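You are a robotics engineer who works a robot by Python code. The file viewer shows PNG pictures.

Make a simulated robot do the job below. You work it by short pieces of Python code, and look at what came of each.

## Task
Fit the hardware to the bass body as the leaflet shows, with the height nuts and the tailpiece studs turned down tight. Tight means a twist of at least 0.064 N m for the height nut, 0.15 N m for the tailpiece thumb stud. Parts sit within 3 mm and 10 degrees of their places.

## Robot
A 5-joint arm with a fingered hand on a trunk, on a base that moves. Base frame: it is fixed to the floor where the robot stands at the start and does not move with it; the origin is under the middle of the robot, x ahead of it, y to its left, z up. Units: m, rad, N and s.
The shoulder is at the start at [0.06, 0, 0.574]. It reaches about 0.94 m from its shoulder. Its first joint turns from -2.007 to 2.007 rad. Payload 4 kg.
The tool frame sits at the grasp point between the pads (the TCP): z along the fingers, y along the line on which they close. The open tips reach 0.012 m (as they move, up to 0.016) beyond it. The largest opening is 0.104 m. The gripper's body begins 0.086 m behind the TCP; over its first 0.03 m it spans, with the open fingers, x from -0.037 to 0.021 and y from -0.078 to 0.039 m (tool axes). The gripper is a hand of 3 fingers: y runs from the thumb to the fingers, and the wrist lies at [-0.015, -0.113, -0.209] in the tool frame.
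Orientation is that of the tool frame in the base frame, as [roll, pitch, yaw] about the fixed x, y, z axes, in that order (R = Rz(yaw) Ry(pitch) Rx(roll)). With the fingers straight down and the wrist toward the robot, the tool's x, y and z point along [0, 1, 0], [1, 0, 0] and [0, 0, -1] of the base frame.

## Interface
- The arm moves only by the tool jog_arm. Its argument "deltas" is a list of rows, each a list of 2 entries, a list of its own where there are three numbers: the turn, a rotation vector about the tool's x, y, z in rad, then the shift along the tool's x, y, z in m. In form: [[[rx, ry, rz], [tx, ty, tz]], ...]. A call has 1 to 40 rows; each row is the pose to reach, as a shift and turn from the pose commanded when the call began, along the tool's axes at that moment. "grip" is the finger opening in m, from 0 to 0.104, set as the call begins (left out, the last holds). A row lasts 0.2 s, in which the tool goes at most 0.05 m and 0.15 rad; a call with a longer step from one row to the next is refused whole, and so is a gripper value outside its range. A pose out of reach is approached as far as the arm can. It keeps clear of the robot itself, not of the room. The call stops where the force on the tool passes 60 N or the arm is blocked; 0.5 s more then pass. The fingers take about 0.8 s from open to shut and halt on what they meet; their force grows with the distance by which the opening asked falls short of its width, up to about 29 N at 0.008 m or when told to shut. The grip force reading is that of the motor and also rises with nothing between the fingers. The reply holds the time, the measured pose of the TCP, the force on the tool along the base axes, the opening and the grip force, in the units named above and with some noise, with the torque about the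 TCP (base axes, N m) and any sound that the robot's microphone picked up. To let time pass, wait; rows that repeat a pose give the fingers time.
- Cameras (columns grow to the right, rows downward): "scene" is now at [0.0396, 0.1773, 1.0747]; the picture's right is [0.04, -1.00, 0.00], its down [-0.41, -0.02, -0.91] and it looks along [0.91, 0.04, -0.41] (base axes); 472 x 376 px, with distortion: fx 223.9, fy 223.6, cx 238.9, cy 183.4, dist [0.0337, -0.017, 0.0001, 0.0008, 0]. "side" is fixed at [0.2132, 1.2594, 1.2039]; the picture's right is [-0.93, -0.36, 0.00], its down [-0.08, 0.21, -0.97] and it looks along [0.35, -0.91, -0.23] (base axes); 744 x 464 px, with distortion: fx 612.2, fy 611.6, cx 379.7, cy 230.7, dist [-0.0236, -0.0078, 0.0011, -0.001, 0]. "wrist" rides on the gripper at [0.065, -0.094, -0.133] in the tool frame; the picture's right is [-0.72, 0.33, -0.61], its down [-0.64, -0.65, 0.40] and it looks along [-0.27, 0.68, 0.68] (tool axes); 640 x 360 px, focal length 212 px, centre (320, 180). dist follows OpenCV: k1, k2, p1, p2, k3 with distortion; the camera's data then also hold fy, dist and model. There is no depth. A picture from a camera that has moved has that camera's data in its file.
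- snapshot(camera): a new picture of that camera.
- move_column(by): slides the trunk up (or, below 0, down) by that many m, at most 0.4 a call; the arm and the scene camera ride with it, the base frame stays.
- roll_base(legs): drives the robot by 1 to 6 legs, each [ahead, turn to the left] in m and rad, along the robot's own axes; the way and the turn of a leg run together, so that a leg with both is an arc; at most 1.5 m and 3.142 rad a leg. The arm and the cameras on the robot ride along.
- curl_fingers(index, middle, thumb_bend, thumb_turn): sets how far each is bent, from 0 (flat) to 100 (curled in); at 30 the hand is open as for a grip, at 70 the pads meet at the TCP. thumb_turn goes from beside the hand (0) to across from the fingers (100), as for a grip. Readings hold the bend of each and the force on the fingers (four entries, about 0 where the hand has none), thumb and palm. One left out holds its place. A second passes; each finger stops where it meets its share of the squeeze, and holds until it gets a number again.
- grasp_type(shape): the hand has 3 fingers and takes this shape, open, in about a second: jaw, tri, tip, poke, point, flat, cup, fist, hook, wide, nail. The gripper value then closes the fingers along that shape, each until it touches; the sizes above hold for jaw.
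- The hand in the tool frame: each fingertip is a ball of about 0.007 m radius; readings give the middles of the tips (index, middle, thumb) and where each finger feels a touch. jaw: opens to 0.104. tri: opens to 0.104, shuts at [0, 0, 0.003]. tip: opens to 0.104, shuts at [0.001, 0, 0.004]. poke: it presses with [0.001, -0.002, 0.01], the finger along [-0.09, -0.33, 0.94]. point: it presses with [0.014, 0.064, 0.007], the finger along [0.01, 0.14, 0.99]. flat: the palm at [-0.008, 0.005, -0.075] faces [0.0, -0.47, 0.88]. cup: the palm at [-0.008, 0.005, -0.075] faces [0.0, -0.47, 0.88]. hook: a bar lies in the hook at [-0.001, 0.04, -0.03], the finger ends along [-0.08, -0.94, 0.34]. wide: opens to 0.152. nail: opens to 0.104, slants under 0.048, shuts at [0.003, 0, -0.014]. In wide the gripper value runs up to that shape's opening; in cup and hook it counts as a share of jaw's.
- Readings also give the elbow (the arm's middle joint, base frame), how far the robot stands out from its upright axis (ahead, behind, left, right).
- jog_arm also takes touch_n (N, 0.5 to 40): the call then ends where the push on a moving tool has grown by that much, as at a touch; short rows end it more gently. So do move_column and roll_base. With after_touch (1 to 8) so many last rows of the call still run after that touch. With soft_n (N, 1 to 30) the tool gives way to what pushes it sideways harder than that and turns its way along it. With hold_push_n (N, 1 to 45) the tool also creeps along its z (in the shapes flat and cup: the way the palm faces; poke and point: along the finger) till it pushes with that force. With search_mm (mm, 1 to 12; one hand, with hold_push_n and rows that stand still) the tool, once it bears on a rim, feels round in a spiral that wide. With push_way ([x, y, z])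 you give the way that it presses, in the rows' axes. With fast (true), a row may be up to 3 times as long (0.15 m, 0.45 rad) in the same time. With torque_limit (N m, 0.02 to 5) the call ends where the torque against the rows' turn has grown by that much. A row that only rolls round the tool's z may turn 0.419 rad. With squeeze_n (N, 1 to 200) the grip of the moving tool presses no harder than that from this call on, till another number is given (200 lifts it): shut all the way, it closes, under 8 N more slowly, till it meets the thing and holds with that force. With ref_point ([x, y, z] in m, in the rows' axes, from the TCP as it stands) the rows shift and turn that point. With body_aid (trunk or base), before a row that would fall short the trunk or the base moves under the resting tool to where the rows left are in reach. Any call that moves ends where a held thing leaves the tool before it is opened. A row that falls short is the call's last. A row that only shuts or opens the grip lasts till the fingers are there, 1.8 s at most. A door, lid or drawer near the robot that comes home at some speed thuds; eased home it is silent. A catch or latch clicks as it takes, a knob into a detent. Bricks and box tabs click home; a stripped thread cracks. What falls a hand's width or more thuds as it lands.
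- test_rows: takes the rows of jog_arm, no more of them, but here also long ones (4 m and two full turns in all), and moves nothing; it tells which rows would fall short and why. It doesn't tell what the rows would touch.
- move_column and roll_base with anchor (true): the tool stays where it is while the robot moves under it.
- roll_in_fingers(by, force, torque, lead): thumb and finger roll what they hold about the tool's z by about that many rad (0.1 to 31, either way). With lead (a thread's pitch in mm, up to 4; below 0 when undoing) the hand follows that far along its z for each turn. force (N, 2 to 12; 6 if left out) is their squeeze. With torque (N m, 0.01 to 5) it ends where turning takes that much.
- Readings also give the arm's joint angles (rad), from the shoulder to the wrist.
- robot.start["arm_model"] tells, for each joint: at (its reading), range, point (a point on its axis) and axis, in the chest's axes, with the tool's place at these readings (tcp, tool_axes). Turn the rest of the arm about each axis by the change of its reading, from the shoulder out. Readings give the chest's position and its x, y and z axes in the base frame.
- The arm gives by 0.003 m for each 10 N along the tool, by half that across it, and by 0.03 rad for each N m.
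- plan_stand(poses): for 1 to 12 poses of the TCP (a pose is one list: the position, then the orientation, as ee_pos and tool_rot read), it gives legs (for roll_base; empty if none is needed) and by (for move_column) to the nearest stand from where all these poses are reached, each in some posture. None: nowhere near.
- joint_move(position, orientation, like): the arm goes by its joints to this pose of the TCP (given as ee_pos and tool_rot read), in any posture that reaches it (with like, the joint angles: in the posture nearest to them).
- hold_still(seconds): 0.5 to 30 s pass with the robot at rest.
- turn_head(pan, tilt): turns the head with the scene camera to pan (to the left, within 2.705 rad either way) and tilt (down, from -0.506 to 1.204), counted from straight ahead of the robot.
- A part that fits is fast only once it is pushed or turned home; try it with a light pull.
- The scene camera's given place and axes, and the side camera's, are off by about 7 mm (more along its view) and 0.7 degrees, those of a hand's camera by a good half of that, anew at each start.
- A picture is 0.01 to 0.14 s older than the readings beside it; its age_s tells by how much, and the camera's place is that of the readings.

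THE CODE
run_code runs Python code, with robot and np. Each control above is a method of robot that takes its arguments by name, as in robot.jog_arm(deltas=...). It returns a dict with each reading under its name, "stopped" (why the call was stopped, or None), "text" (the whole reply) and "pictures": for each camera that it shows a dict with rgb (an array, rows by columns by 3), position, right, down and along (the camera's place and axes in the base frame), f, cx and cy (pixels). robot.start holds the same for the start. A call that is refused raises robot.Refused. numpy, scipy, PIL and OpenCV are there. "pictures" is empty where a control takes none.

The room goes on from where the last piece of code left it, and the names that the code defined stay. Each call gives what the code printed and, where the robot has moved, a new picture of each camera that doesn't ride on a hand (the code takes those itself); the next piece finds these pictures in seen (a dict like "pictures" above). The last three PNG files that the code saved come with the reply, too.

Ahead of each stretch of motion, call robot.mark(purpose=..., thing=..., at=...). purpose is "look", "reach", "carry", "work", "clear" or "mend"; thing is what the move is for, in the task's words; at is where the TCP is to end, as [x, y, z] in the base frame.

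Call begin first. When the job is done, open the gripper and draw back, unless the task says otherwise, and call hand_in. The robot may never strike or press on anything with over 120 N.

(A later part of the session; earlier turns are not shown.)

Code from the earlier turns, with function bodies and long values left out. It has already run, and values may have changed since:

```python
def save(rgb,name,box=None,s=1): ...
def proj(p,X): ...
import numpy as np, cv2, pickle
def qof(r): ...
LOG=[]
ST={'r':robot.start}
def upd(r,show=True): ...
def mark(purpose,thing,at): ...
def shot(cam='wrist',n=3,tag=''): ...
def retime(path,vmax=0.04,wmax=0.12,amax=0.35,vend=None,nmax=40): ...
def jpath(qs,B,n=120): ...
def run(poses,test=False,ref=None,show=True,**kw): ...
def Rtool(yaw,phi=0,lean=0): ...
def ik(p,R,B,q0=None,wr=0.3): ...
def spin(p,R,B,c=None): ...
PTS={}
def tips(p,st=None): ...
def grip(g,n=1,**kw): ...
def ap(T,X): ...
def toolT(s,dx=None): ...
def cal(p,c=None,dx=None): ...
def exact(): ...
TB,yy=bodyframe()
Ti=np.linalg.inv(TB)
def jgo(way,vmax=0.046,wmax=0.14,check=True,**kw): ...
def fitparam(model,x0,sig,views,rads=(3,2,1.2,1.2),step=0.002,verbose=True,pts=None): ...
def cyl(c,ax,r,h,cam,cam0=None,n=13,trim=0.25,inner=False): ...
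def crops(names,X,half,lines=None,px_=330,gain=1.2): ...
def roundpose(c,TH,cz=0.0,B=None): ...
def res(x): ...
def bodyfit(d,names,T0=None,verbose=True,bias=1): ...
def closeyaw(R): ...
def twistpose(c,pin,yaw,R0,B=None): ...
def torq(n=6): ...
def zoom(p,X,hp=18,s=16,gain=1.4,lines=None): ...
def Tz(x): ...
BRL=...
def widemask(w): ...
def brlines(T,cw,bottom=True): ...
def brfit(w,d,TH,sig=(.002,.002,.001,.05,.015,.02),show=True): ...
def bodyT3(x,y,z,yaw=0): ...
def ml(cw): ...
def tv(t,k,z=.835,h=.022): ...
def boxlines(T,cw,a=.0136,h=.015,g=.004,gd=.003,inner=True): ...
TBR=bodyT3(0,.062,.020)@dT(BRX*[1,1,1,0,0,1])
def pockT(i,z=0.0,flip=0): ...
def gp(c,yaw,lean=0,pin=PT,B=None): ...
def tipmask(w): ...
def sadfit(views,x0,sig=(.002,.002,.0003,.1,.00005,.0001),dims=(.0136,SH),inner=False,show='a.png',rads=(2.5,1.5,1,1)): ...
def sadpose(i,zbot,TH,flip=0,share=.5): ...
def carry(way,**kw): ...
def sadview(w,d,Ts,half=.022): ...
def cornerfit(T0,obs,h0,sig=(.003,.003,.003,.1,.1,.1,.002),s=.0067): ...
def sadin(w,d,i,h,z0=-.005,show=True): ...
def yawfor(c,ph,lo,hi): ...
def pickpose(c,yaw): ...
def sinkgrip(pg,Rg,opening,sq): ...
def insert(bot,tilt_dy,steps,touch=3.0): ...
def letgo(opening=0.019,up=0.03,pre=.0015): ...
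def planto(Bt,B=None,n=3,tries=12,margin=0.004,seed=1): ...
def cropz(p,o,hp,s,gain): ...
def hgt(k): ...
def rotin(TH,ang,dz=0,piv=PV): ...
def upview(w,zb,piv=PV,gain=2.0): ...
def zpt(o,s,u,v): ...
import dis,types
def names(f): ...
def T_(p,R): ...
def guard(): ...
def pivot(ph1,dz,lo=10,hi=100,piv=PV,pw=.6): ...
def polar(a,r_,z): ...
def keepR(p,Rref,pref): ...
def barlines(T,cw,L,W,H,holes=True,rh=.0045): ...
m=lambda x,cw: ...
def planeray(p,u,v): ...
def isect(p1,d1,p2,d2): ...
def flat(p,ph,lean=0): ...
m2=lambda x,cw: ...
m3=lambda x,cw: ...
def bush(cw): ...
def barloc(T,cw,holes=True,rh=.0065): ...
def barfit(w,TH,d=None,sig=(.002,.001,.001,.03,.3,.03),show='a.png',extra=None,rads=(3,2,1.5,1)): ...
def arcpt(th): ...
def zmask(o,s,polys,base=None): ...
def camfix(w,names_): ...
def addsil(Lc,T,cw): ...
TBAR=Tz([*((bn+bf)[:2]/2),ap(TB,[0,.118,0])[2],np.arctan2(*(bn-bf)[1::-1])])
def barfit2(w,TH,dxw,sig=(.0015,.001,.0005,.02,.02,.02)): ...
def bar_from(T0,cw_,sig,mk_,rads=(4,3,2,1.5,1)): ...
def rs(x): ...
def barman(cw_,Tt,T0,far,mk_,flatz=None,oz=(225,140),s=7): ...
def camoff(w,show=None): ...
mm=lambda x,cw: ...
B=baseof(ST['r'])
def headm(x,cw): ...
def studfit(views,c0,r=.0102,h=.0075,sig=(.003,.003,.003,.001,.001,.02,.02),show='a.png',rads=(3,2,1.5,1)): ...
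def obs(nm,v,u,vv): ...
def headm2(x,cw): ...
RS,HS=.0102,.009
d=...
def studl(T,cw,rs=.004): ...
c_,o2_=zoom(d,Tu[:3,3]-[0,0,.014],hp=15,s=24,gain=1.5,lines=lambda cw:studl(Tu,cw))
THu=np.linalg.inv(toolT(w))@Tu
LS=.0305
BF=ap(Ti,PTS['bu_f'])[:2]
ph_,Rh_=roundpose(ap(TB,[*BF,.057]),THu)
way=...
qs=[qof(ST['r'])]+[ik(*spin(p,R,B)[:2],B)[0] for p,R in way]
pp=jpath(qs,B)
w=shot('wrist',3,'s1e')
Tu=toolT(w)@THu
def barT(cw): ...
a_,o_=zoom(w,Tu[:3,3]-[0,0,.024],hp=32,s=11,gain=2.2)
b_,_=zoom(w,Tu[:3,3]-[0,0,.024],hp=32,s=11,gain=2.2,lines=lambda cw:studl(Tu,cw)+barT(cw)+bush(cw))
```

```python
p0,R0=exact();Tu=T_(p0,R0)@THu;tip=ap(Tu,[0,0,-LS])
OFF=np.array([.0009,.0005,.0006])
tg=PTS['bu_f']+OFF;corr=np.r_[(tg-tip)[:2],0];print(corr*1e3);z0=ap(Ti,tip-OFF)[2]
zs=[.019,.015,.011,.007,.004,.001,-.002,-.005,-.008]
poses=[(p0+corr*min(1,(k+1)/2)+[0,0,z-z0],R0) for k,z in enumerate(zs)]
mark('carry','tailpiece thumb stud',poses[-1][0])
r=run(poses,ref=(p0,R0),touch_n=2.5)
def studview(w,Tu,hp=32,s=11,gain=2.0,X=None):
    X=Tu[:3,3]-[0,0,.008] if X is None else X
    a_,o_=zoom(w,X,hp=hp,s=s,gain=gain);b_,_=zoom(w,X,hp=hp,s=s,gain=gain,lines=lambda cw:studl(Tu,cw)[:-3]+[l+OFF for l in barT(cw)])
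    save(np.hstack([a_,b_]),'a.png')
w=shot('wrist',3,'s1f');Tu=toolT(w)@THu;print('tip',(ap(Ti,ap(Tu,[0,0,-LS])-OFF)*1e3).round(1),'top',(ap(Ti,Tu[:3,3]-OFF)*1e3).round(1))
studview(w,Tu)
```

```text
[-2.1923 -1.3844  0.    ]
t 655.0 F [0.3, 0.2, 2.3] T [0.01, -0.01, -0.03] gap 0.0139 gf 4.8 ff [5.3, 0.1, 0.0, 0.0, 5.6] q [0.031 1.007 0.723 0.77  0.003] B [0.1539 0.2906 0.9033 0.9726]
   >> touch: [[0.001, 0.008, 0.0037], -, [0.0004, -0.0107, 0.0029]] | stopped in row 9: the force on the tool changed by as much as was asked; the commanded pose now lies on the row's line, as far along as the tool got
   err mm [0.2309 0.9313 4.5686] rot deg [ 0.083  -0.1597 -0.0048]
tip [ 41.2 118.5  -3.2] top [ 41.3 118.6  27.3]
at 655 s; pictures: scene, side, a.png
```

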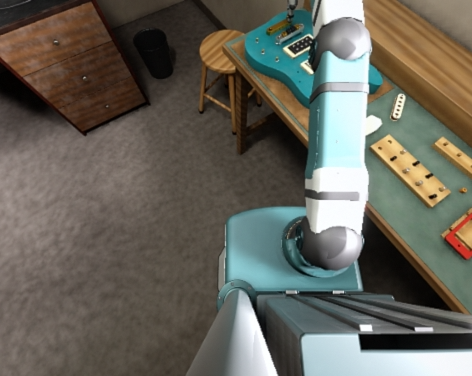

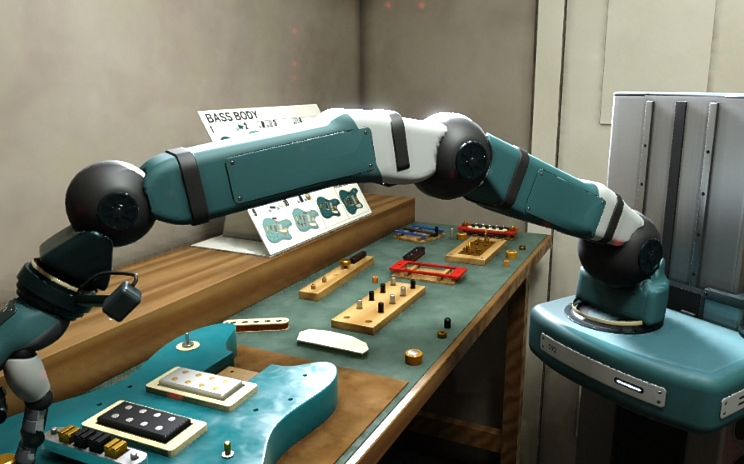

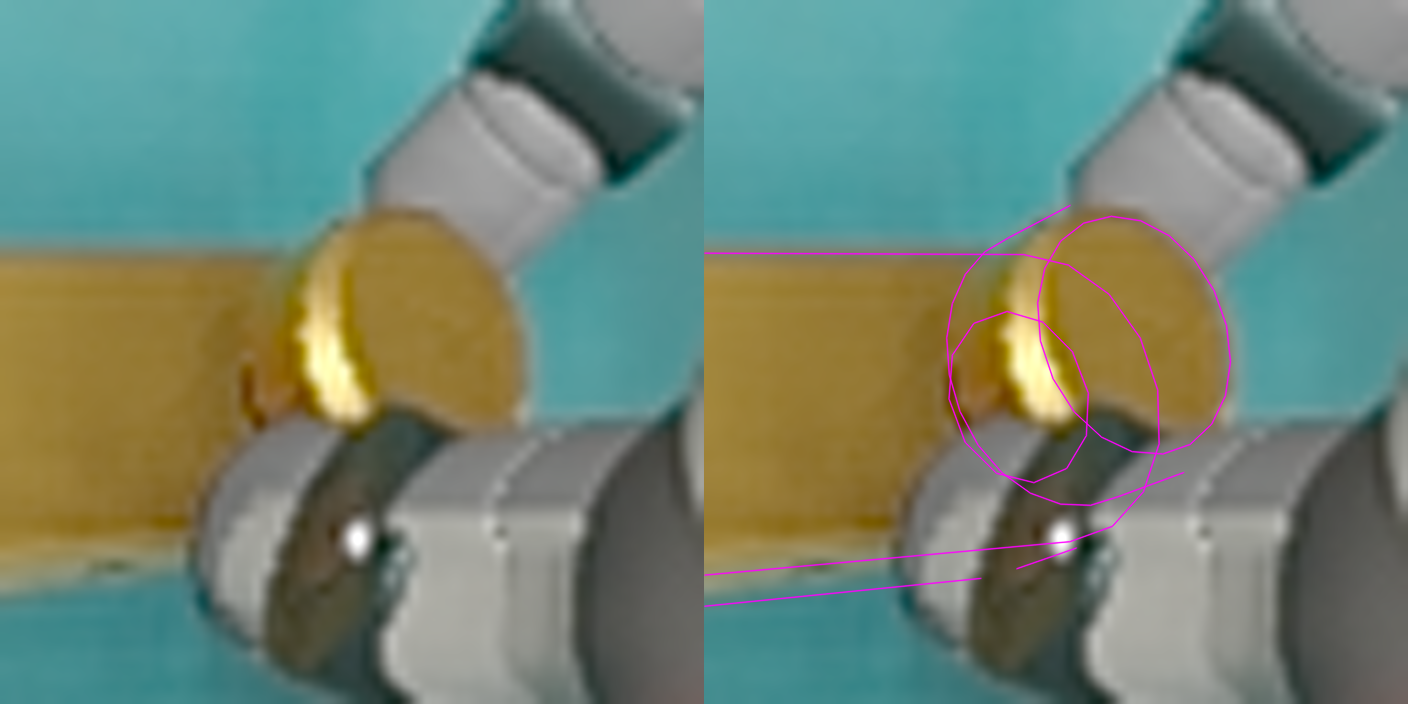

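```python
def studh(w,xy,z0,show=True,off=None):
    if off is None:
        off=fitparam(lambda x,cw:[l+x for l in barT(cw)],OFF*1,(.001,.001,.0007),[(cal(w),tipmask(w)|studmask(w,xy),1)],rads=(2,1.5,1),step=.001,verbose=False)
    m=lambda x,cw:headm2(np.r_[ap(TB,[*xy,x[0]])+off,RS,HS,0,0],cw)[-1:]+cyl(ap(TB,[*xy,x[0]-.0012])+off,np.array([0,0,1.]),RS,HS-.0012,cw)[:1]
    x=fitparam(m,[z0],[.003],[(cal(w),tipmask(w),1)],rads=(2.5,1.5,1),step=.001,verbose=False)
    if show:
        X=ap(TB,[*xy,x[0]-.004]);a_,o_=zoom(w,X,hp=30,s=11,gain=2);b_,_=zoom(w,X,hp=30,s=11,gain=2,lines=lambda cw:headm2(np.r_[ap(TB,[*xy,x[0]])+off,RS,HS,0,0],cw)+[l+off for l in barT(cw)]);save(np.hstack([a_,b_]),'a.png')
    print('   off',(off*1e3).round(1),'stud top %.1f'%(x[0]*1e3),'tips',[(ap(Ti,t_-off)*1e3).round(1) for t_ in tips(w)][::2]);return x[0],off
def studmask(w,xy):
    m_=np.zeros((360,640),np.uint8);t=np.linspace(0,6.28,16);P=np.vstack([ap(TB,np.c_[xy[0]+.012*np.cos(t),xy[1]+.012*np.sin(t),z+0*t]) for z in(.012,.029)])
    cv2.fillConvexPoly(m_,cv2.convexHull(np.round(proj(cal(w),P)).astype(np.int32)),1);return m_
studh(w,BF,.027,False)
mark('work','tailpiece thumb stud',exact()[0]-[0,0,.002])
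r=upd(robot.roll_in_fingers(by=12.5,force=6,lead=1.0));print(r['text'][:300])
w=shot('wrist',4,'s1g');studh(w,BF,.024)
```

```text
off [ 0.9  1.3 -1. ] stud top 28.7 tips [array([ 49.9, 128.4,  24.9]), array([ 30.6, 105.4,  25.9])]
t 691.0 F [-0.4, 0.4, 0.9] T [0.03, -0.02, 0.0] gap 0.0213 gf 0.1 ff [0.0, 0.0, 0.1, 0.1, 0.0] q [0.031 1.009 0.728 0.763 0.003] B [0.1539 0.2906 0.9033 0.9727]
   >> fingers rolled: 12.497 | strokes: 18
t: 691.0
ee_pos: [0.6786, 0.9414, 0.8898]
tool_rot: [-3.14, 0.0, 2.439]
contact_force: [-0.4, 0.4, 0.9]
torque: [0.03, -0.02, 0.0]
finger_gap: 0.0213
grip_force: 0.1
shape: tip
bend: [62.0, 95.0, 64.0, 100.0]
finger forces: [0.0, 0.0, 0.1, 0.1, 0.0, 0.0]
fingertips: [[0.0065, 0.0172, 0.0037], [-0.00
   off [ 0.5  0.9 -0.6] stud top 24.7 tips [array([ 47.2, 135.9,  22.4]), array([35. , 98.4, 23.1])]
at 691 s; pictures: scene, side, a.png
```

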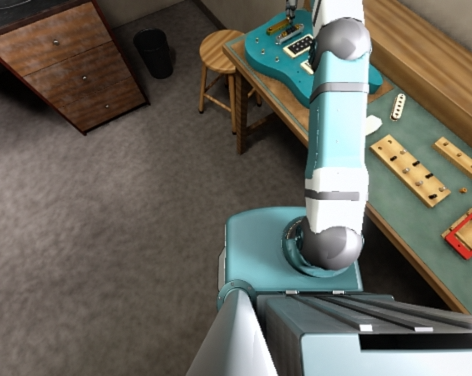

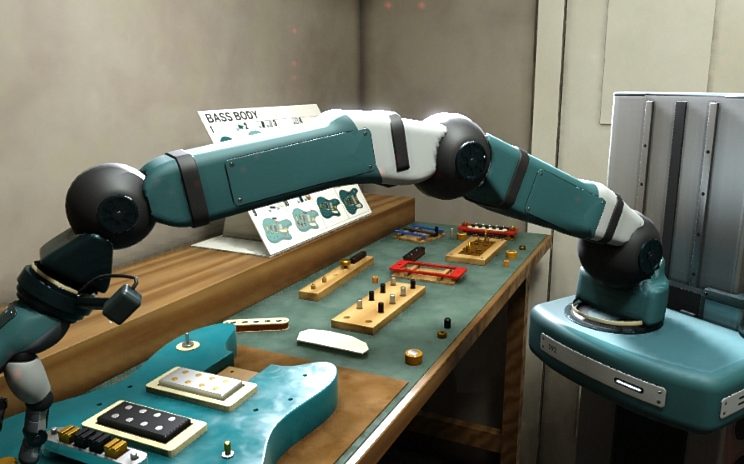

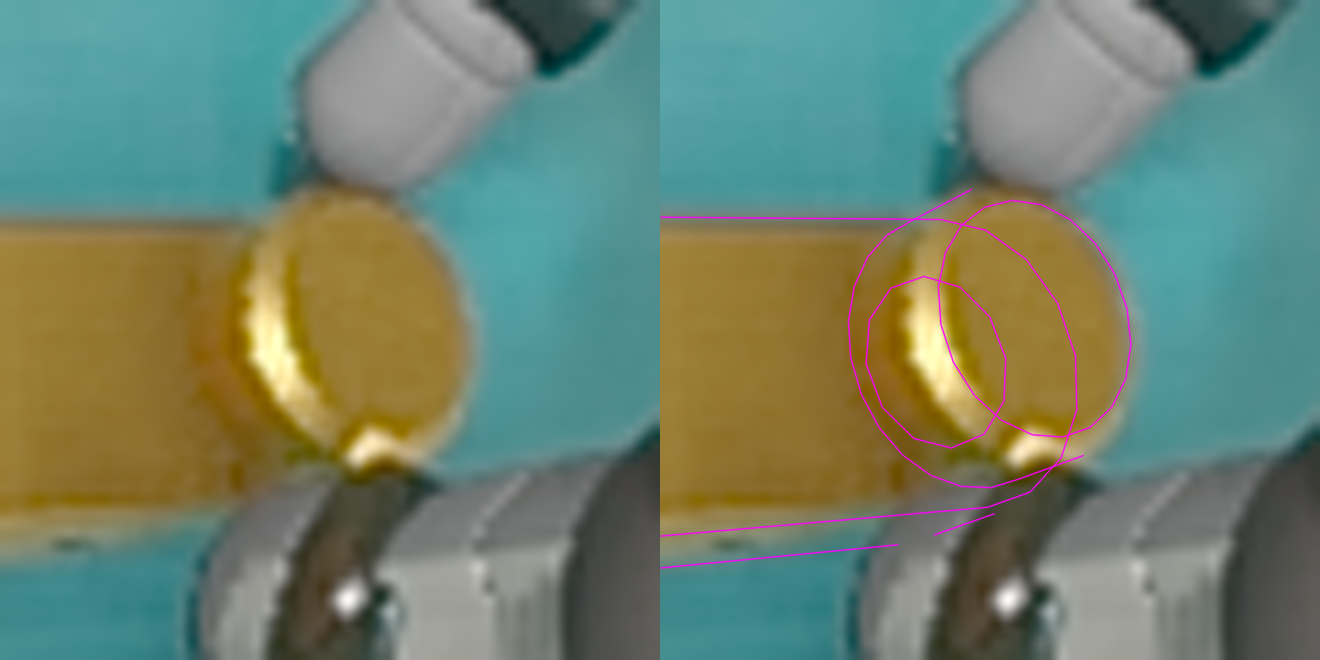

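```python
r=upd(robot.roll_in_fingers(by=6.9,force=6,lead=2.0));print(r['stopped'])
w=shot('wrist',4,'s1h');studh(w,BF,.023)
```

```text
t 709.6 F [0.3, -0.5, -0.3] T [0.03, -0.01, 0.02] gap 0.0236 gf 0.0 ff [0.0, 0.0, 0.0, 0.0, 0.1] q [0.031 1.005 0.738 0.756 0.003] B [0.154  0.2906 0.9037 0.9727]
   >> mean force: [-0.75, -1.49, 0.21] | fingers rolled: 5.62 | strokes: 8 | stopped: it turns too hard, or the strokes slip, at about 0.12 N m
it turns too hard, or the strokes slip, at about 0.12 N m
   off [ 0.9  1.1 -0.7] stud top 23.4 tips [array([ 52.8, 133.3,  21.3]), array([ 28.7, 101.9,  22. ])]
at 710 s; pictures: scene, side, a.png
```

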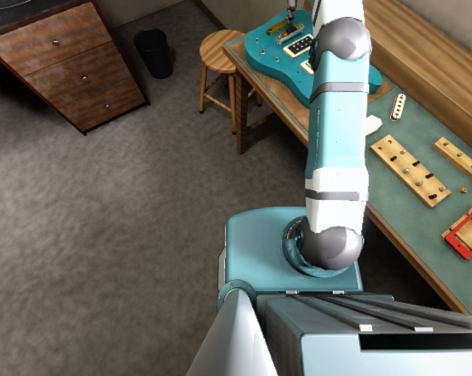

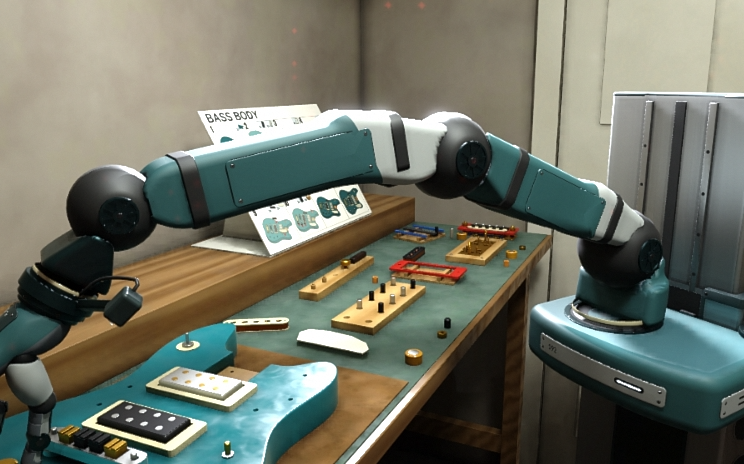

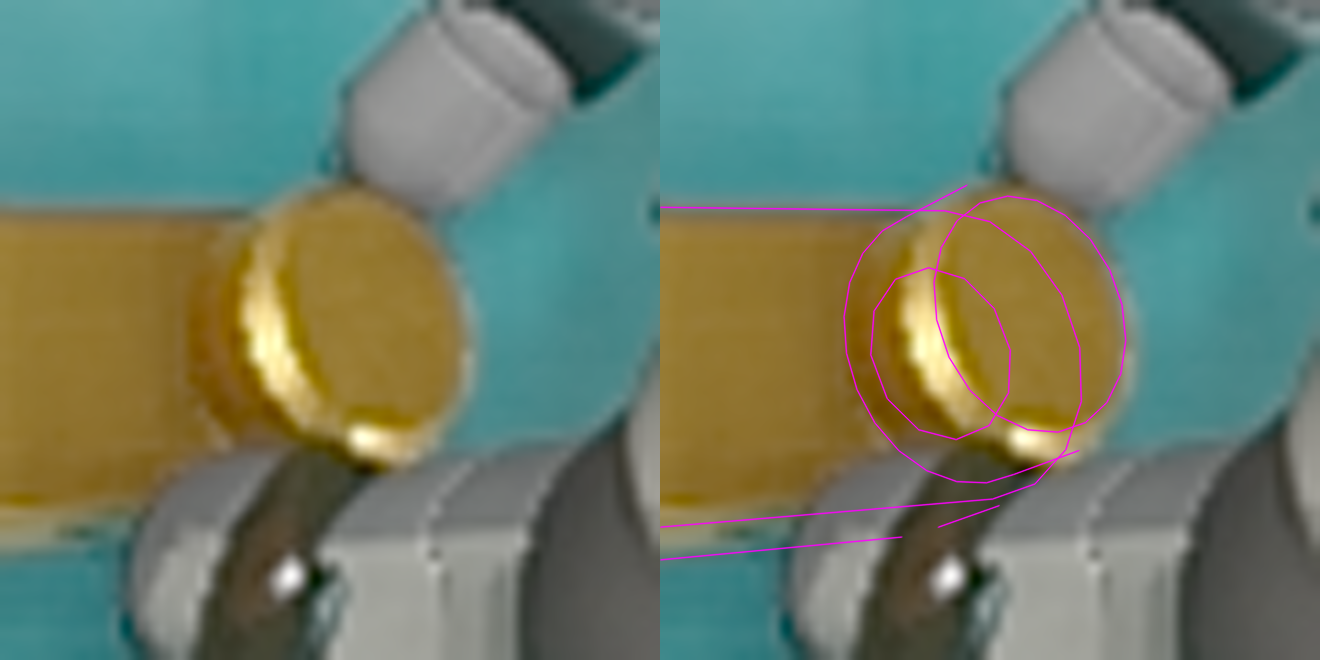

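```python
HS=.0105
d=shot('side',6,'s1hd');Tn_=bodyfit(d,['tr_r','tr_l','pg_a','pg_b','pg_c'])
PU=np.array([.0003,-.0008,.0034])
p0,R0=exact();c0=p0+R0@PU;y0=closeyaw(R0);print(ap(Ti,c0)*1e3,np.degrees(y0))
cU=np.r_[(PTS['bu_f']+[.0008,.0009,0])[:2],c0[2]-.0013];print((cU-c0)*1e3)
yS=np.radians(80)
path=[twistpose(c0+(cU-c0)*k+[0,0,.002*np.sin(np.pi*k)],PU,y0+(yS-y0)*k,Rtool(y0))[:2] for k in np.linspace(0,1,40)]
poses=retime(path,vmax=.03,wmax=.12)
mark('reach','tailpiece thumb stud',poses[-1][0])
r=run(poses,ref=(p0,R0),grip=.029)
w=shot('wrist',4,'s1i');z_,off=studh(w,BF,.023);p1,R1=exact();print((p1+R1@PU-cU)*1e3)
```

```text
body moved [-0.06  0.04  0.  ] res {'tr_r': 0.12, 'tr_l': 0.2, 'pg_a': 0.05, 'pg_b': 0.14, 'pg_c': 0.09}
[ 41.4872 118.7269  20.5993] 49.79427620812208
[ 0.8663  0.1    -1.3   ]
t 711.9 F [0.3, 0.5, -0.9] T [0.0, 0.03, 0.02] gap 0.0279 gf 0.1 ff [0.1, 0.1, 0.0, 0.0, 0.0] q [ 0.     0.915  0.942  0.538 -0.632] B [0.1539 0.2907 0.9033 0.9727]
   err mm [ 0.0382 -2.2351  0.9853] rot deg [-0.2048  0.2255 -0.1094]
   off [1.  0.7 0.6] stud top 23.7 tips [array([ 44.9, 137.5,  18.9]), array([38.8, 94.7, 20.1])]
[ 0.4626 -2.016   0.5592]
at 712 s; pictures: scene, side, a.png
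```

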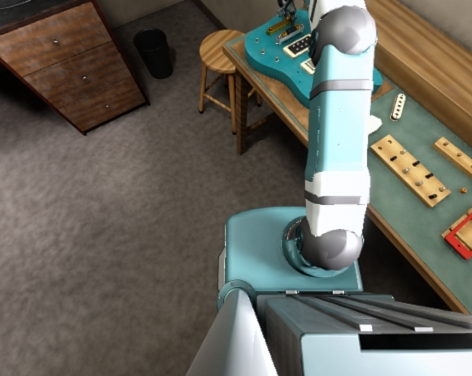

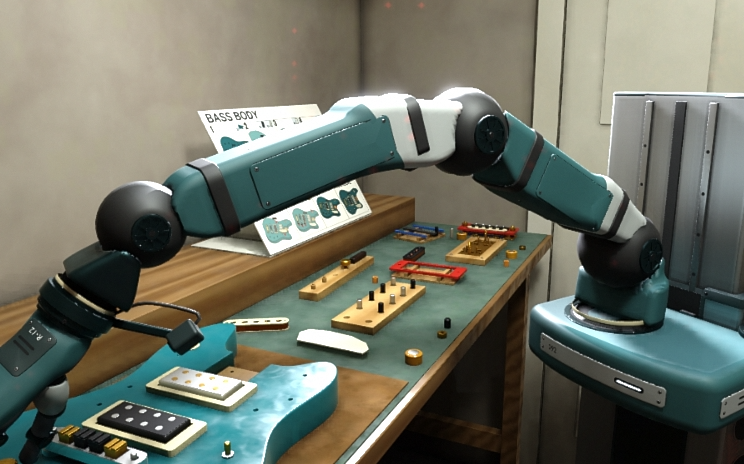

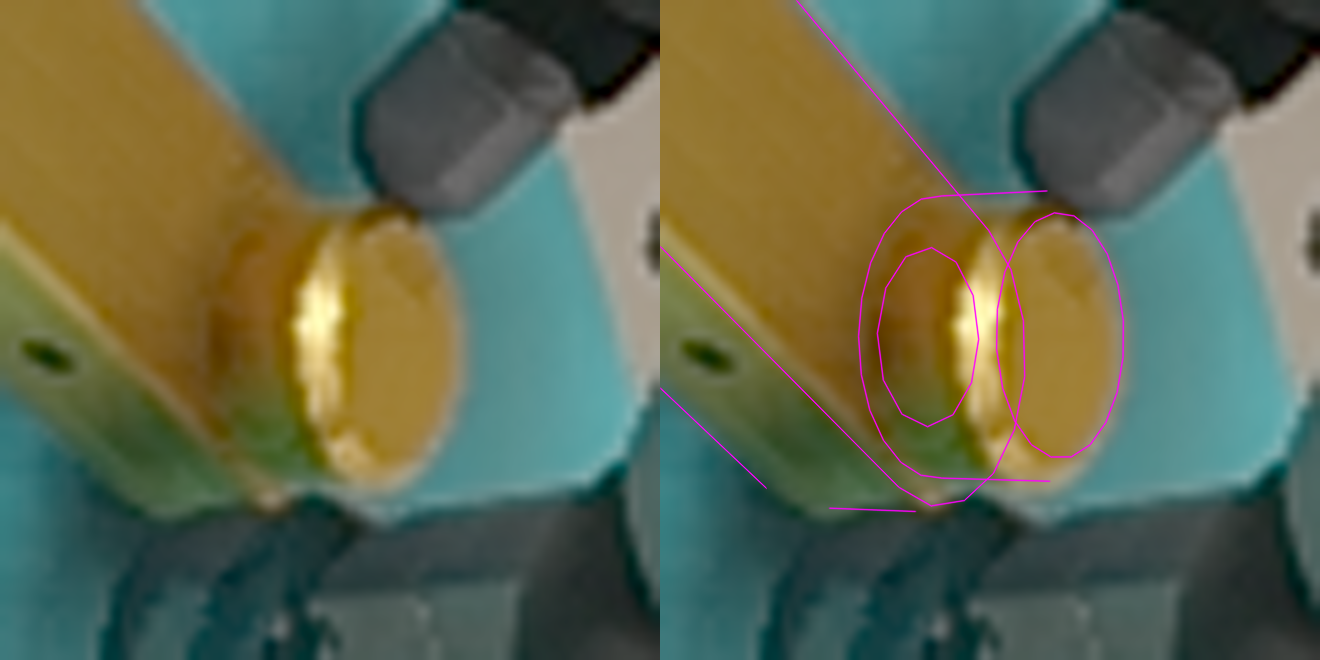

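```python
p0,R0=exact();c0=p0+R0@PU;y0=closeyaw(R0)
cU=cU+[0,-.0007,0]
r=run([(p0+(cU-c0)*k,R0) for k in [.7,1]],ref=(p0,R0))
mark('work','tailpiece thumb stud',p0)
r=grip(0,n=3,squeeze_n=14)
T0q,F0q=torq(2)
p0,R0=exact();c0=p0+R0@PU;y0=closeyaw(R0);print((c0-cU)*1e3,np.degrees(y0))
def tw(a,dz=0): return twistpose(c0+[0,0,dz],PU,y0-np.radians(a),R0)[:2]
poses=[tw(a) for a in [2,5,9,13,16,18]];last=poses[-1]
r=run(poses,ref=(p0,R0))
Tq,Fq=torq(3);p1,R1=exact();print((p1+R1@PU-c0)*1e3,np.degrees(closeyaw(R1)))
```

```text
t 712.4 F [-0.3, -0.5, 0.3] T [0.0, -0.01, 0.0] gap 0.0279 gf 0.1 ff [0.1, 0.0, 0.0, 0.1, 0.0] q [-0.002  0.916  0.942  0.536 -0.632] B [0.1539 0.2907 0.9033 0.9727]
   err mm [-0.0753  2.2513 -0.9145] rot deg [-0.0087  0.0337  0.043 ]
t 713.9 F [-1.0, -2.5, 1.2] T [-0.03, 0.01, -0.01] gap 0.0151 gf 13.8 ff [13.4, 0.0, 0.1, 0.0, 15.3] q [-0.002  0.916  0.942  0.536 -0.63 ] B [0.1546 0.2909 0.9031 0.9716]
   >> mean force: [0.07, -0.8, 0.96] | touch: [[0.0009, 0.0087, 0.0035], -, [0.0006, -0.0115, 0.003]]
   tips [[0.0005, 0.0123, 0.0031], [-0.009, -0.0026, -0.0517], [-0.0004, -0.0154, 0.0033]] ff [13.4, 0.0, 0.1, 0.0, 15.3, 0.0]
   torque [-0.05 -0.01] mean [ 0.005  0.    -0.03 ] F [-0.08 -2.58  1.84] tips [[0.5, 12.3, 3.1], [-0.4, -15.4, 3.3]] ff [13.3, 0.0, 0.0, 0.0, 15.3, 0.1] [[0.0006, 0.0083, 0.0033], None, [-0.0002, -0.0107, 0.0028]]
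[-0.3307  0.4316 -0.6356] 79.91141200806412
t 716.5 F [-0.8, -3.1, -0.8] T [0.03, -0.01, 0.11] gap 0.0139 gf 14.0 ff [13.4, 0.0, 0.1, 0.0, 15.4] q [ 0.017  1.002  0.754  0.723 -0.25 ] B [0.1546 0.2909 0.9034 0.9716]
   >> touch: [[0.0002, 0.008, 0.0035], -, [-0.0026, -0.0121, 0.003]]
   err mm [-0.3692  1.4002 -0.153 ] rot deg [ 0.1382 -0.1966  0.2227]
   torque [0.12 0.07 0.12] mean [-0.01  -0.02   0.103] F [-0.89 -3.19  0.8 ] tips [[1.0, 11.2, 3.8], [-2.8, -17.1, 3.1]] ff [12.5, 0.0, 0.0, 0.0, 15.5, 0.0] [[0.0002, 0.0084, 0.0036], None, [-0.0001, -0.0121, 0.0033]]
[0.0488 1.6375 0.1972] 62.177235816344236
at 718 s; pictures: scene, side
```

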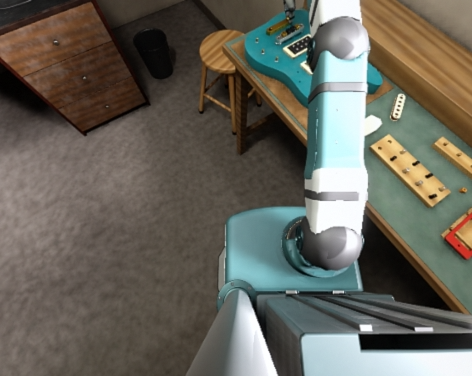

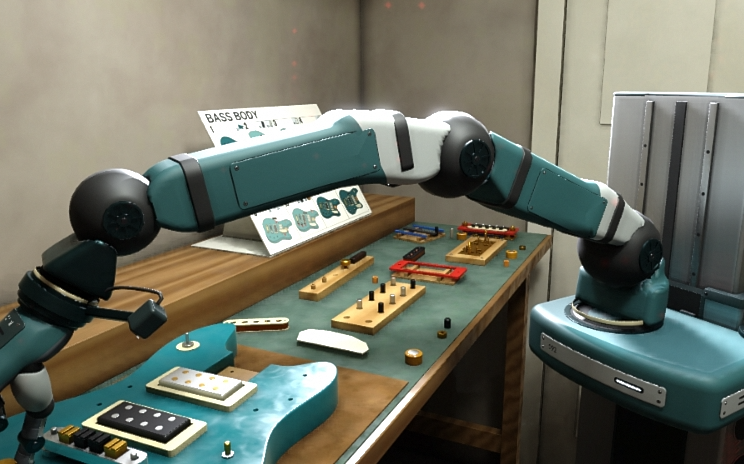

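```python
def tw2(a,sh): p,R=tw(a);return p+sh,R
sh=np.array([-.0005,-.0018,0])
poses=[tw2(a,sh*k) for a,k in [(20,.3),(24,.6),(28,.9),(31,1),(33,1)]]
r=run(poses,ref=last);last=poses[-1]
Tq,Fq=torq(4);p1,R1=exact();print((p1+R1@PU-c0)*1e3,np.degrees(closeyaw(R1)))
```

```text
t 719.2 F [1.8, -0.8, 1.5] T [0.01, -0.03, 0.15] gap 0.0131 gf 14.1 ff [14.1, 0.0, 0.0, 0.0, 14.7] q [0.033 0.99  0.775 0.726 0.056] B [0.1548 0.2909 0.9032 0.9716]
   >> touch: [[0.0004, 0.0104, 0.0039], -, [-0.001, -0.0111, 0.0048]]
   err mm [0.1608 1.7143 0.4672] rot deg [ 0.1112 -0.4492  0.4176]
   torque [0.15 0.17 0.16 0.14] mean [-0.035 -0.015  0.155] F [ 2.33 -1.22  2.13] tips [[0.1, 13.5, 3.8], [-0.2, -15.0, 3.1]] ff [14.0, 0.0, 0.0, 0.0, 15.0, 0.0] [[-0.0006, 0.0098, 0.0045], None, [-0.0006, -0.0095, 0.0045]]
[-0.385  -0.8322  0.1143] 47.207829048906966
at 721 s; pictures: scene, side
```

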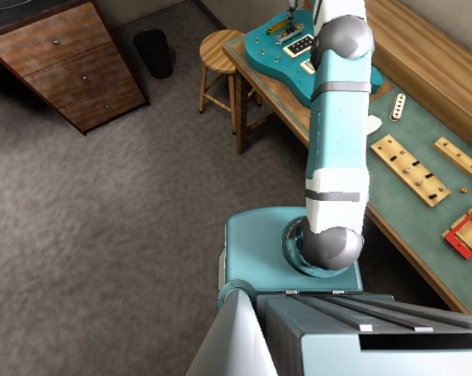

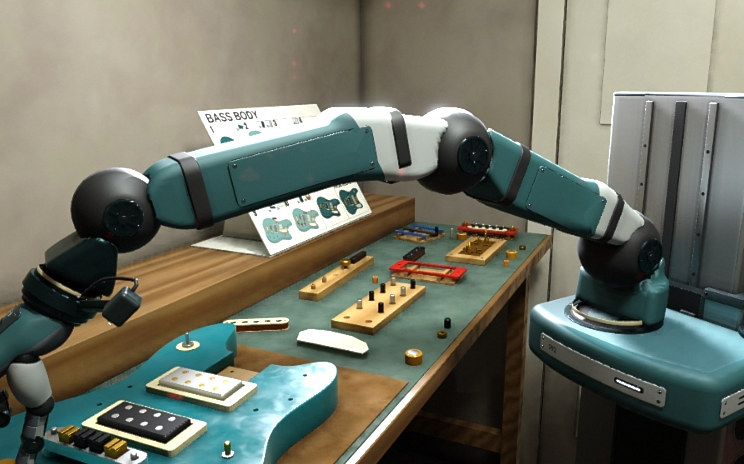

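```python
def backto(cU,yS,opening=.029,lift=.0015,comp=np.array([0,.0015,-.0005])):
    p0,R0=exact();c0=p0+R0@PU;y0=closeyaw(R0)
    path=[twistpose(c0+(cU+comp-c0)*k+[0,0,lift*np.sin(np.pi*k)],PU,y0+(yS-y0)*k,Rtool(y0))[:2] for k in np.linspace(0,1,40)]
    poses=[(p0,R0),(p0+[0,0,.0003],R0)]+retime(path,vmax=.03,wmax=.13)
    mark('reach','tailpiece thumb stud',poses[-1][0])
    r=run(poses,ref=(p0,R0),grip=opening);p1,R1=exact();print('   pinch off',((p1+R1@PU-cU)*1e3).round(1));return r
cU=cU+[0,-.0005,0]
r=backto(cU,np.radians(92))
w=shot('wrist',4,'s1j');z_,off=studh(w,BF,.023)
```

```text
t 724.9 F [0.2, -0.7, 0.1] T [0.01, -0.02, 0.0] gap 0.0304 gf 0.0 ff [0.0, 0.0, 0.0, 0.0, 0.1] q [-0.016  0.829  1.171  0.255 -0.916] B [0.1547 0.2913 0.9033 0.9716]
   err mm [-0.2126  1.0094  0.359 ] rot deg [-0.2106  0.0975 -0.0087]
   pinch off [-0.1  2.  -0.7]
   off [0.1 0.9 1.6] stud top 22.4 tips [array([ 41.9, 141.7,  16.5]), array([43.8, 96.4, 17.4])]
at 725 s; pictures: scene, side, a.png
```

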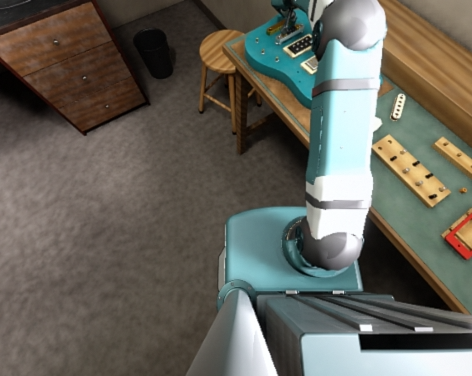

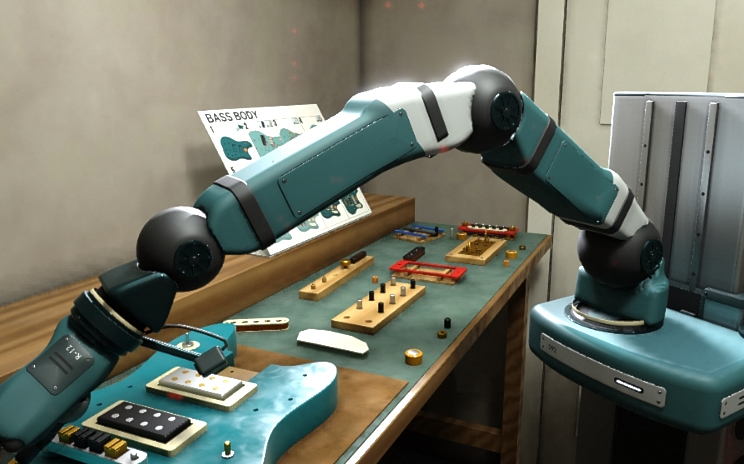

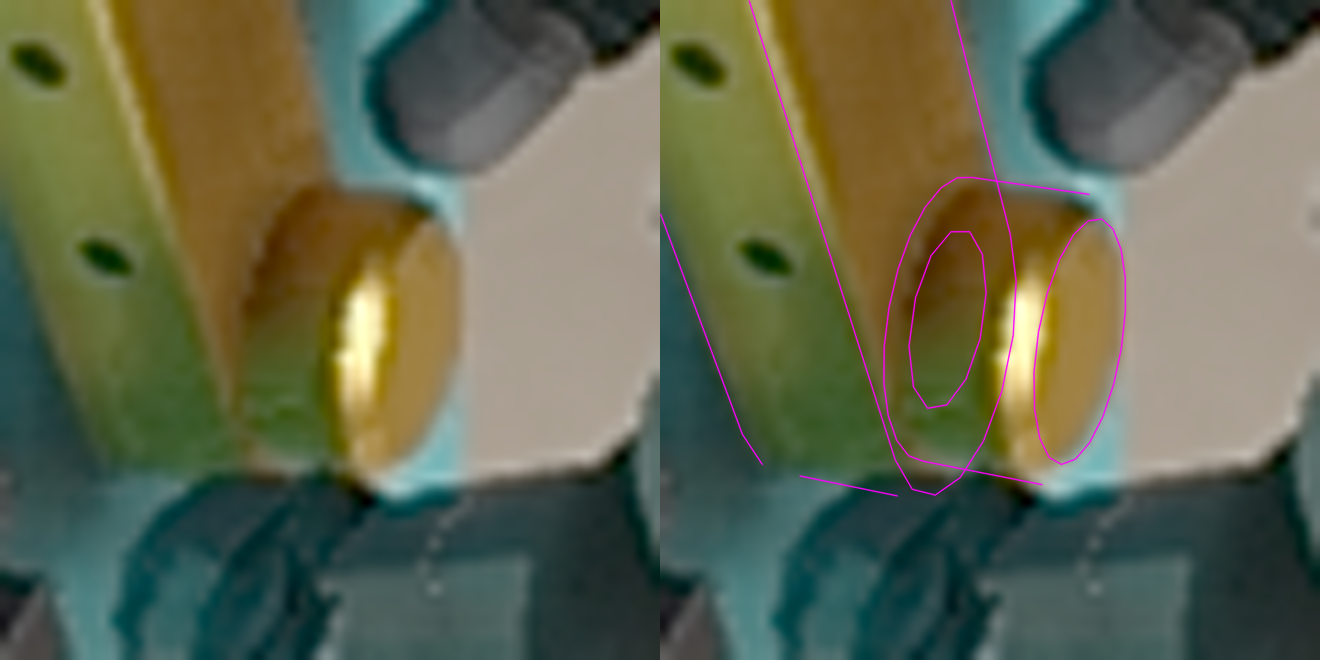

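```python
def twistgo(cU,corr,angles,sq=16,shv=np.array([0,-.0012,0]),n=4):
    p0,R0=exact()
    if np.linalg.norm(corr)>.0006: r=run([(p0+corr*k,R0) for k in [.7,1]],ref=(p0,R0),show=False)
    mark('work','tailpiece thumb stud',p0)
    r=grip(0,n=3,squeeze_n=sq)
    p0,R0=exact();c0=p0+R0@PU;y0=closeyaw(R0);print('   pinch off',((c0-cU)*1e3).round(1),np.degrees(y0))
    f=lambda a:twistpose(c0+shv*a/32,PU,y0-np.radians(a),R0)[:2]
    poses=[f(a) for a in angles]
    r=run(poses,ref=(p0,R0),torque_limit=.3);print(r['stopped'])
    torq(n);p1,R1=exact();print('   ',((p1+R1@PU-c0)*1e3).round(1),np.degrees(closeyaw(R1)));return f,poses[-1]
ftw,last=twistgo(cU,np.array([0,-.0015,.0005]),[2,5,9,13,17,21,25,28,31,32])
```

```text
t 727.4 F [2.6, 0.5, 0.9] T [0.11, 0.0, -0.04] gap 0.0152 gf 15.5 ff [14.8, 0.0, 0.0, 0.0, 14.0] q [-0.014  0.824  1.178  0.251 -0.915] B [0.1548 0.2911 0.9031 0.9716]
   >> mean force: [0.79, 0.3, 0.46] | touch: [[0.0034, 0.0101, 0.0042], -, [0.0013, -0.0097, 0.0035]]
   tips [[0.0027, 0.0139, 0.0041], [-0.0096, -0.0026, -0.0553], [0.001, -0.015, 0.0029]] ff [14.8, 0.0, 0.0, 0.0, 14.0, 0.1]
   pinch off [0.8 0.2 0.5] 91.76402766331535
t 729.9 F [0.3, 1.1, 3.0] T [0.02, -0.03, 0.17] gap 0.0135 gf 16.1 ff [18.7, 0.0, 0.1, 0.0, 15.8] q [ 0.021  0.997  0.761  0.724 -0.206] B [0.1546 0.2911 0.9035 0.9716]
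   >> touch: [[0.002, 0.0091, 0.0051], -, [-0.002, -0.0105, 0.0033]]
   err mm [-1.9615  2.155  -1.966 ] rot deg [ 0.1481 -0.234   0.1476]
None
   torque [0.2  0.18 0.2  0.2 ] mean [ 0.055 -0.04   0.195] F [1.3  1.54 1.87] tips [[1.1, 13.1, 4.0], [-0.9, -15.0, 3.2]] ff [18.3, 0.0, 0.1, 0.1, 15.4, 0.0] [[0.0008, 0.0107, 0.0041], None, [-0.0002, -0.0098, 0.003]]
    [-1.8  0.  -1.3] 59.98740934142171
at 732 s; pictures: scene, side
```

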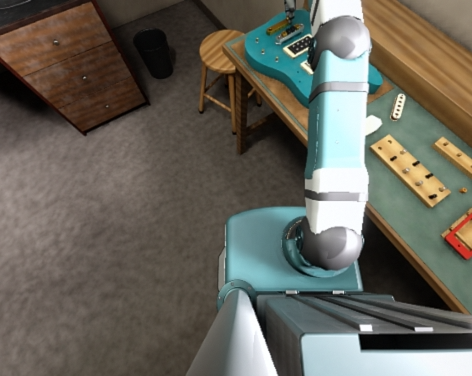

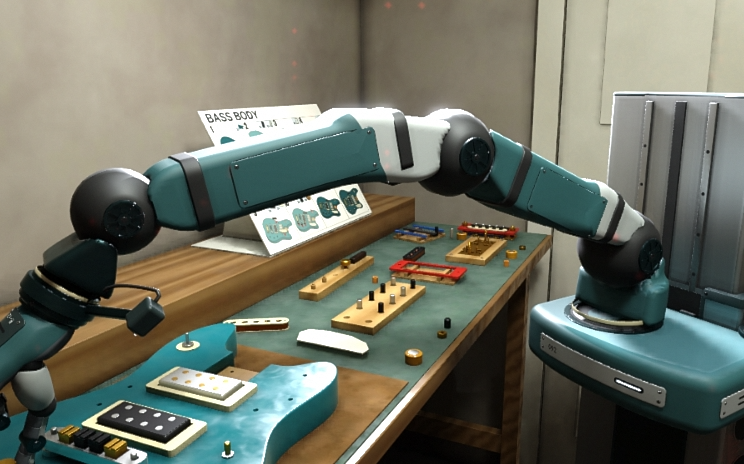

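```python
poses=[(ftw(a)[0]+[.0003*k,.0003*k,.0022*k],ftw(a)[1]) for a,k in [(32,.3),(33,.7),(35,1),(38,1),(40,1)]]
r=run(poses,ref=last,squeeze_n=19);last=poses[-1]
torq(4);p1,R1=exact();print((p1+R1@PU-cU)*1e3,np.degrees(closeyaw(R1)))
```

```text
t 733.2 F [3.2, -2.2, -1.6] T [0.02, -0.03, 0.18] gap 0.0144 gf 18.9 ff [16.0, 0.0, 0.1, 0.1, 18.4] q [ 0.031  1.004  0.745  0.747 -0.047] B [0.1551 0.2912 0.9028 0.9715]
   >> touch: [[0.0009, 0.0084, 0.0038], -, [0.0017, -0.0109, 0.0028]]
   err mm [ 0.5682  0.3146 -2.5615] rot deg [-0.1166 -0.0679  0.1553]
   torque [0.16 0.22 0.22 0.06] mean [ 0.03  -0.065  0.165] F [ 3.07 -2.02 -2.39] tips [[2.0, 13.0, 4.2], [1.7, -15.4, 3.3]] ff [16.2, 0.0, 0.0, 0.1, 17.2, 0.0] [[0.0028, 0.009, 0.0041], None, [0.0026, -0.01, 0.0025]]
[ 1.2877 -2.5695  0.6675] 51.979439973059634
at 735 s; pictures: scene, side
```

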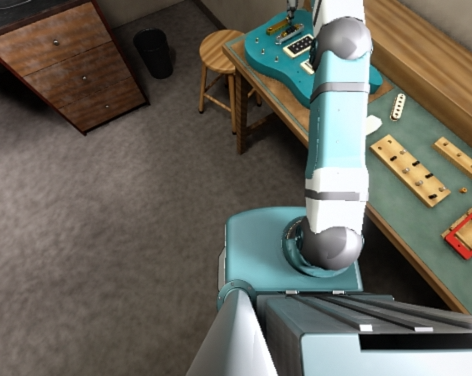

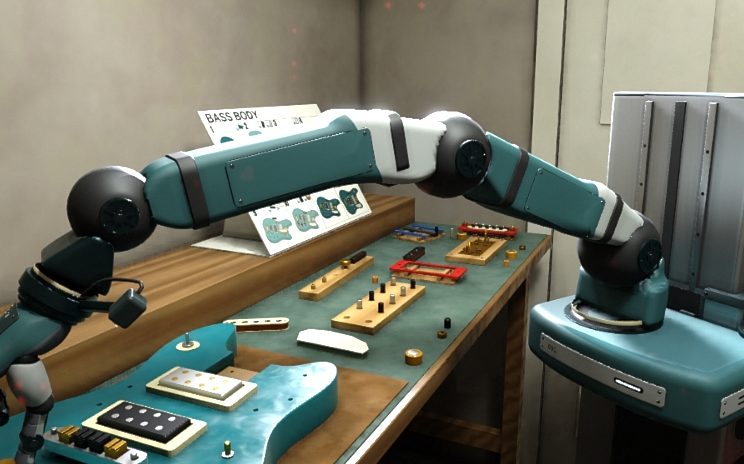

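```python
print(ST['r']['text'])
for _ in range(3):
    r=upd(robot.hold_still(seconds=0.5),show=False);print(r['torque'],r['contact_force'],r['fingertips'][::2],r['finger forces'],r['finger_gap'],[l for l in r['text'].split('\n') if 'hear' in l or 'sound' in l])
w=shot('wrist',4,'s1k');z_,off=studh(w,BF,.022)
```

```text
t: 735.2
ee_pos: [0.6805, 0.9381, 0.8877]
tool_rot: [3.14, 0.028, 2.477]
contact_force: [3.7, -3.3, -1.8]
mean force: [3.57, -2.08, -2.14]
torque: [0.03, -0.08, 0.06]
finger_gap: 0.0143
grip_force: 19.2
shape: tip
bend: [65.0, 100.0, 64.0, 100.0]
finger forces: [16.2, 0.0, 0.0, 0.1, 17.2, 0.0]
fingertips: [[0.0038, 0.0122, 0.0046], [-0.0092, -0.0022, -0.0582], [0.0027, -0.015, 0.0034]]
touch: [[0.0028, 0.009, 0.0041], -, [0.0026, -0.01, 0.0025]]
joint angles: [0.033, 1.002, 0.0, 0.747, 0.0, 0.747, -0.047]
elbow: [0.3888, 0.5713, 1.1223]
trunk travel left (down, up): [-0.485, 0.505]
robot x, y, heading: [0.1549, 0.2912, 0.903]
stands out: [0.878, 0.286, 0.326, 0.326]
chest position: [0.1539, 0.29, 0.9711]
chest axes: [[0.6192, 0.7852, -0.0003], [-0.7852, 0.6192, 0.0005], [0.0006, -0.0001, 1.0]]
head pan, tilt: [0.002, 1.203]
[0.02, -0.06, 0.17] [3.7, -3.7, -1.7] [[-0.0003, 0.0135, 0.0044], [0.0027, -0.015, 0.0034]] [16.0, 0.0, 0.0, 0.0, 18.2, 0.0] 0.0143 []
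[0.04, -0.09, 0.08] [3.1, -3.3, -1.5] [[0.0015, 0.0128, 0.0037], [0.0027, -0.015, 0.0034]] [15.7, 0.0, 0.0, 0.0, 17.3, 0.0] 0.0143 []
[0.05, -0.06, 0.13] [3.4, -3.9, -1.2] [[0.0015, 0.0128, 0.0037], [0.0027, -0.015, 0.0034]] [15.7, 0.0, 0.0, 0.0, 17.3, 0.0] 0.0143 []
   off [ 0.5  0.4 -0.2] stud top 23.5 tips [array([ 50.8, 126.1,  19.9]), array([ 33.8, 104.1,  20.2])]
at 737 s; pictures: scene, side, a.png
```

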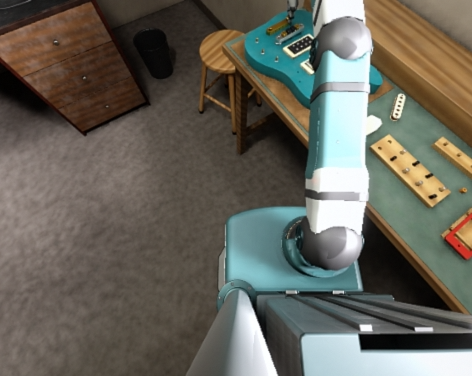

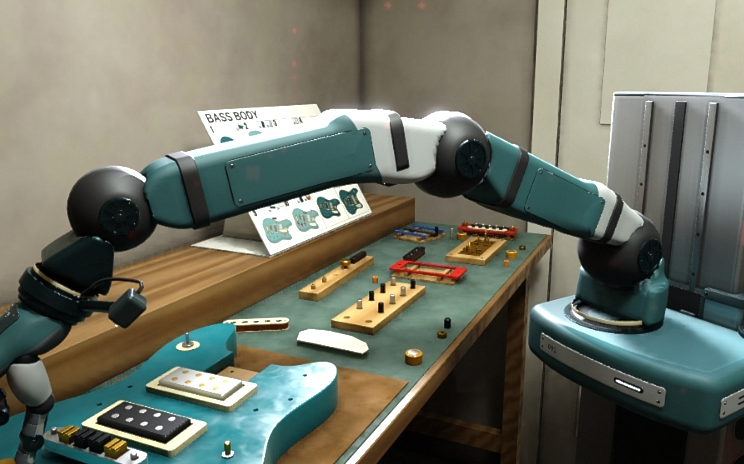

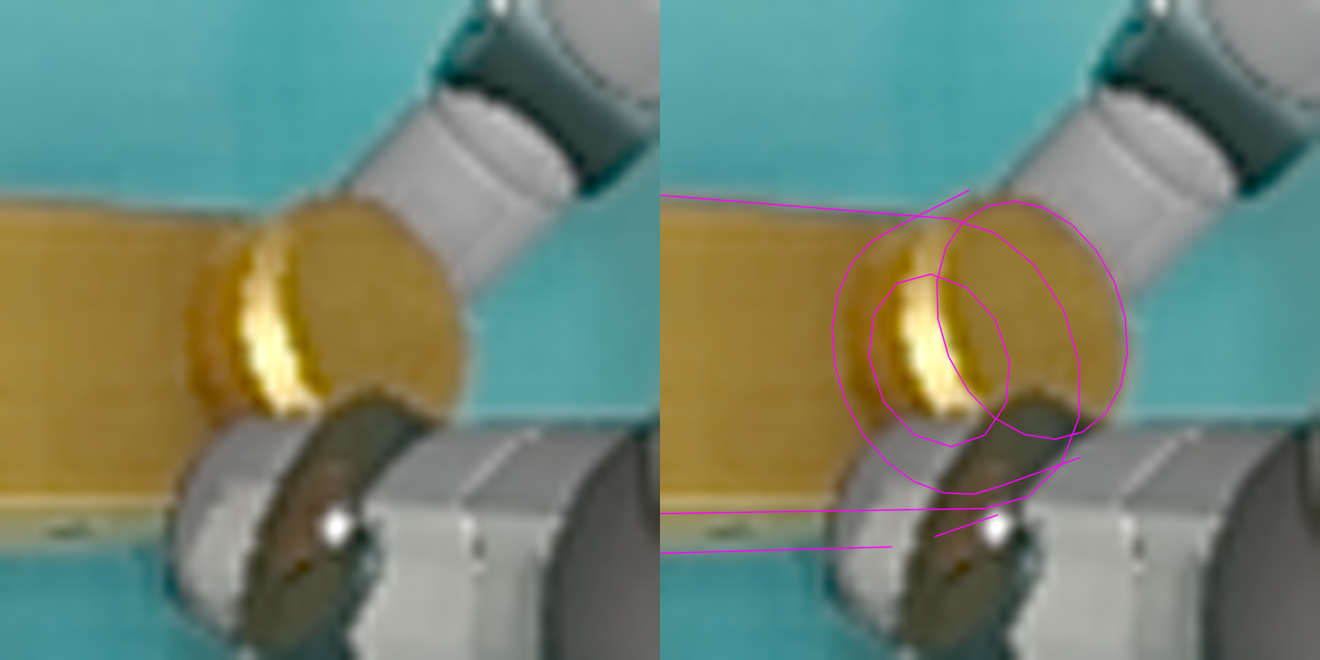

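```python
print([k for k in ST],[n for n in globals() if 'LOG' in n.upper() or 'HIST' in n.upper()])
dis.dis(upd)
```

```text
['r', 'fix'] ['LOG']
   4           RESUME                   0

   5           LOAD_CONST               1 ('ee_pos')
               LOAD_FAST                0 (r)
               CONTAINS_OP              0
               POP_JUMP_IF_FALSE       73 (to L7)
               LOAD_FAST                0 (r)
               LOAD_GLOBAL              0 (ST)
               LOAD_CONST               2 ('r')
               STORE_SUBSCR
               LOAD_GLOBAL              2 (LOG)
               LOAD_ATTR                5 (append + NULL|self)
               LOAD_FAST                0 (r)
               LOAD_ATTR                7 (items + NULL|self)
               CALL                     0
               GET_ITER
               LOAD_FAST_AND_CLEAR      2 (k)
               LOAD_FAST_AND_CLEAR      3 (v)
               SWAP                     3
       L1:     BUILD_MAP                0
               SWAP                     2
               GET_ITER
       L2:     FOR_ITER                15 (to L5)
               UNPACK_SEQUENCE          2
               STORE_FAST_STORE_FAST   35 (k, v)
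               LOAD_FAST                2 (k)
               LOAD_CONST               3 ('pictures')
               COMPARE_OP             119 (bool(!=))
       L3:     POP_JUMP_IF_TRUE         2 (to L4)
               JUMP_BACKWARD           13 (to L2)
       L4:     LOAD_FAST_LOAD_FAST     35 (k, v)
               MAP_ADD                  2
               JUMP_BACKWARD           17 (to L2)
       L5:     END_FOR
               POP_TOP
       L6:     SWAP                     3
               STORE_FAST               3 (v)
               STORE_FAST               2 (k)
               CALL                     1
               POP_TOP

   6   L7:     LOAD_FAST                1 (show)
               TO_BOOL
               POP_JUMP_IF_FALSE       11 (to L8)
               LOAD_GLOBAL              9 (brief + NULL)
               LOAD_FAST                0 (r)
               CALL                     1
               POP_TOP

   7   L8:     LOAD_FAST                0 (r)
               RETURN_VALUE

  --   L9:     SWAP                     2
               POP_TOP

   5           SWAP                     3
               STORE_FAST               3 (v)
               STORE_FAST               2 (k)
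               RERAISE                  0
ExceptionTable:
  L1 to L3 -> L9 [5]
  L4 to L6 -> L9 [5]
at 737 s; pictures: none, as the robot has not moved
```

```python
for e in LOG:
    for l in e['text'].split('\n'):
        if 'hear' in l or 'sound' in l or 'crack' in l: print(e['t'],l)
print([(e['t'],e['torque'][2]) for e in LOG[-22:]])
```

```text
112.0 heard: snap
148.8 heard: snap
[(718.0, 0.12), (719.2, 0.15), (719.7, 0.15), (720.2, 0.17), (720.7, 0.16), (721.2, 0.14), (724.9, 0.0), (725.5, 0.02), (727.4, -0.04), (729.9, 0.17), (730.4, 0.2), (730.9, 0.18), (731.4, 0.2), (732.0, 0.2), (733.2, 0.18), (733.7, 0.16), (734.2, 0.22), (734.7, 0.22), (735.2, 0.06), (735.7, 0.17), (736.2, 0.08), (736.7, 0.13)]
at 737 s; pictures: none, as the robot has not moved
```

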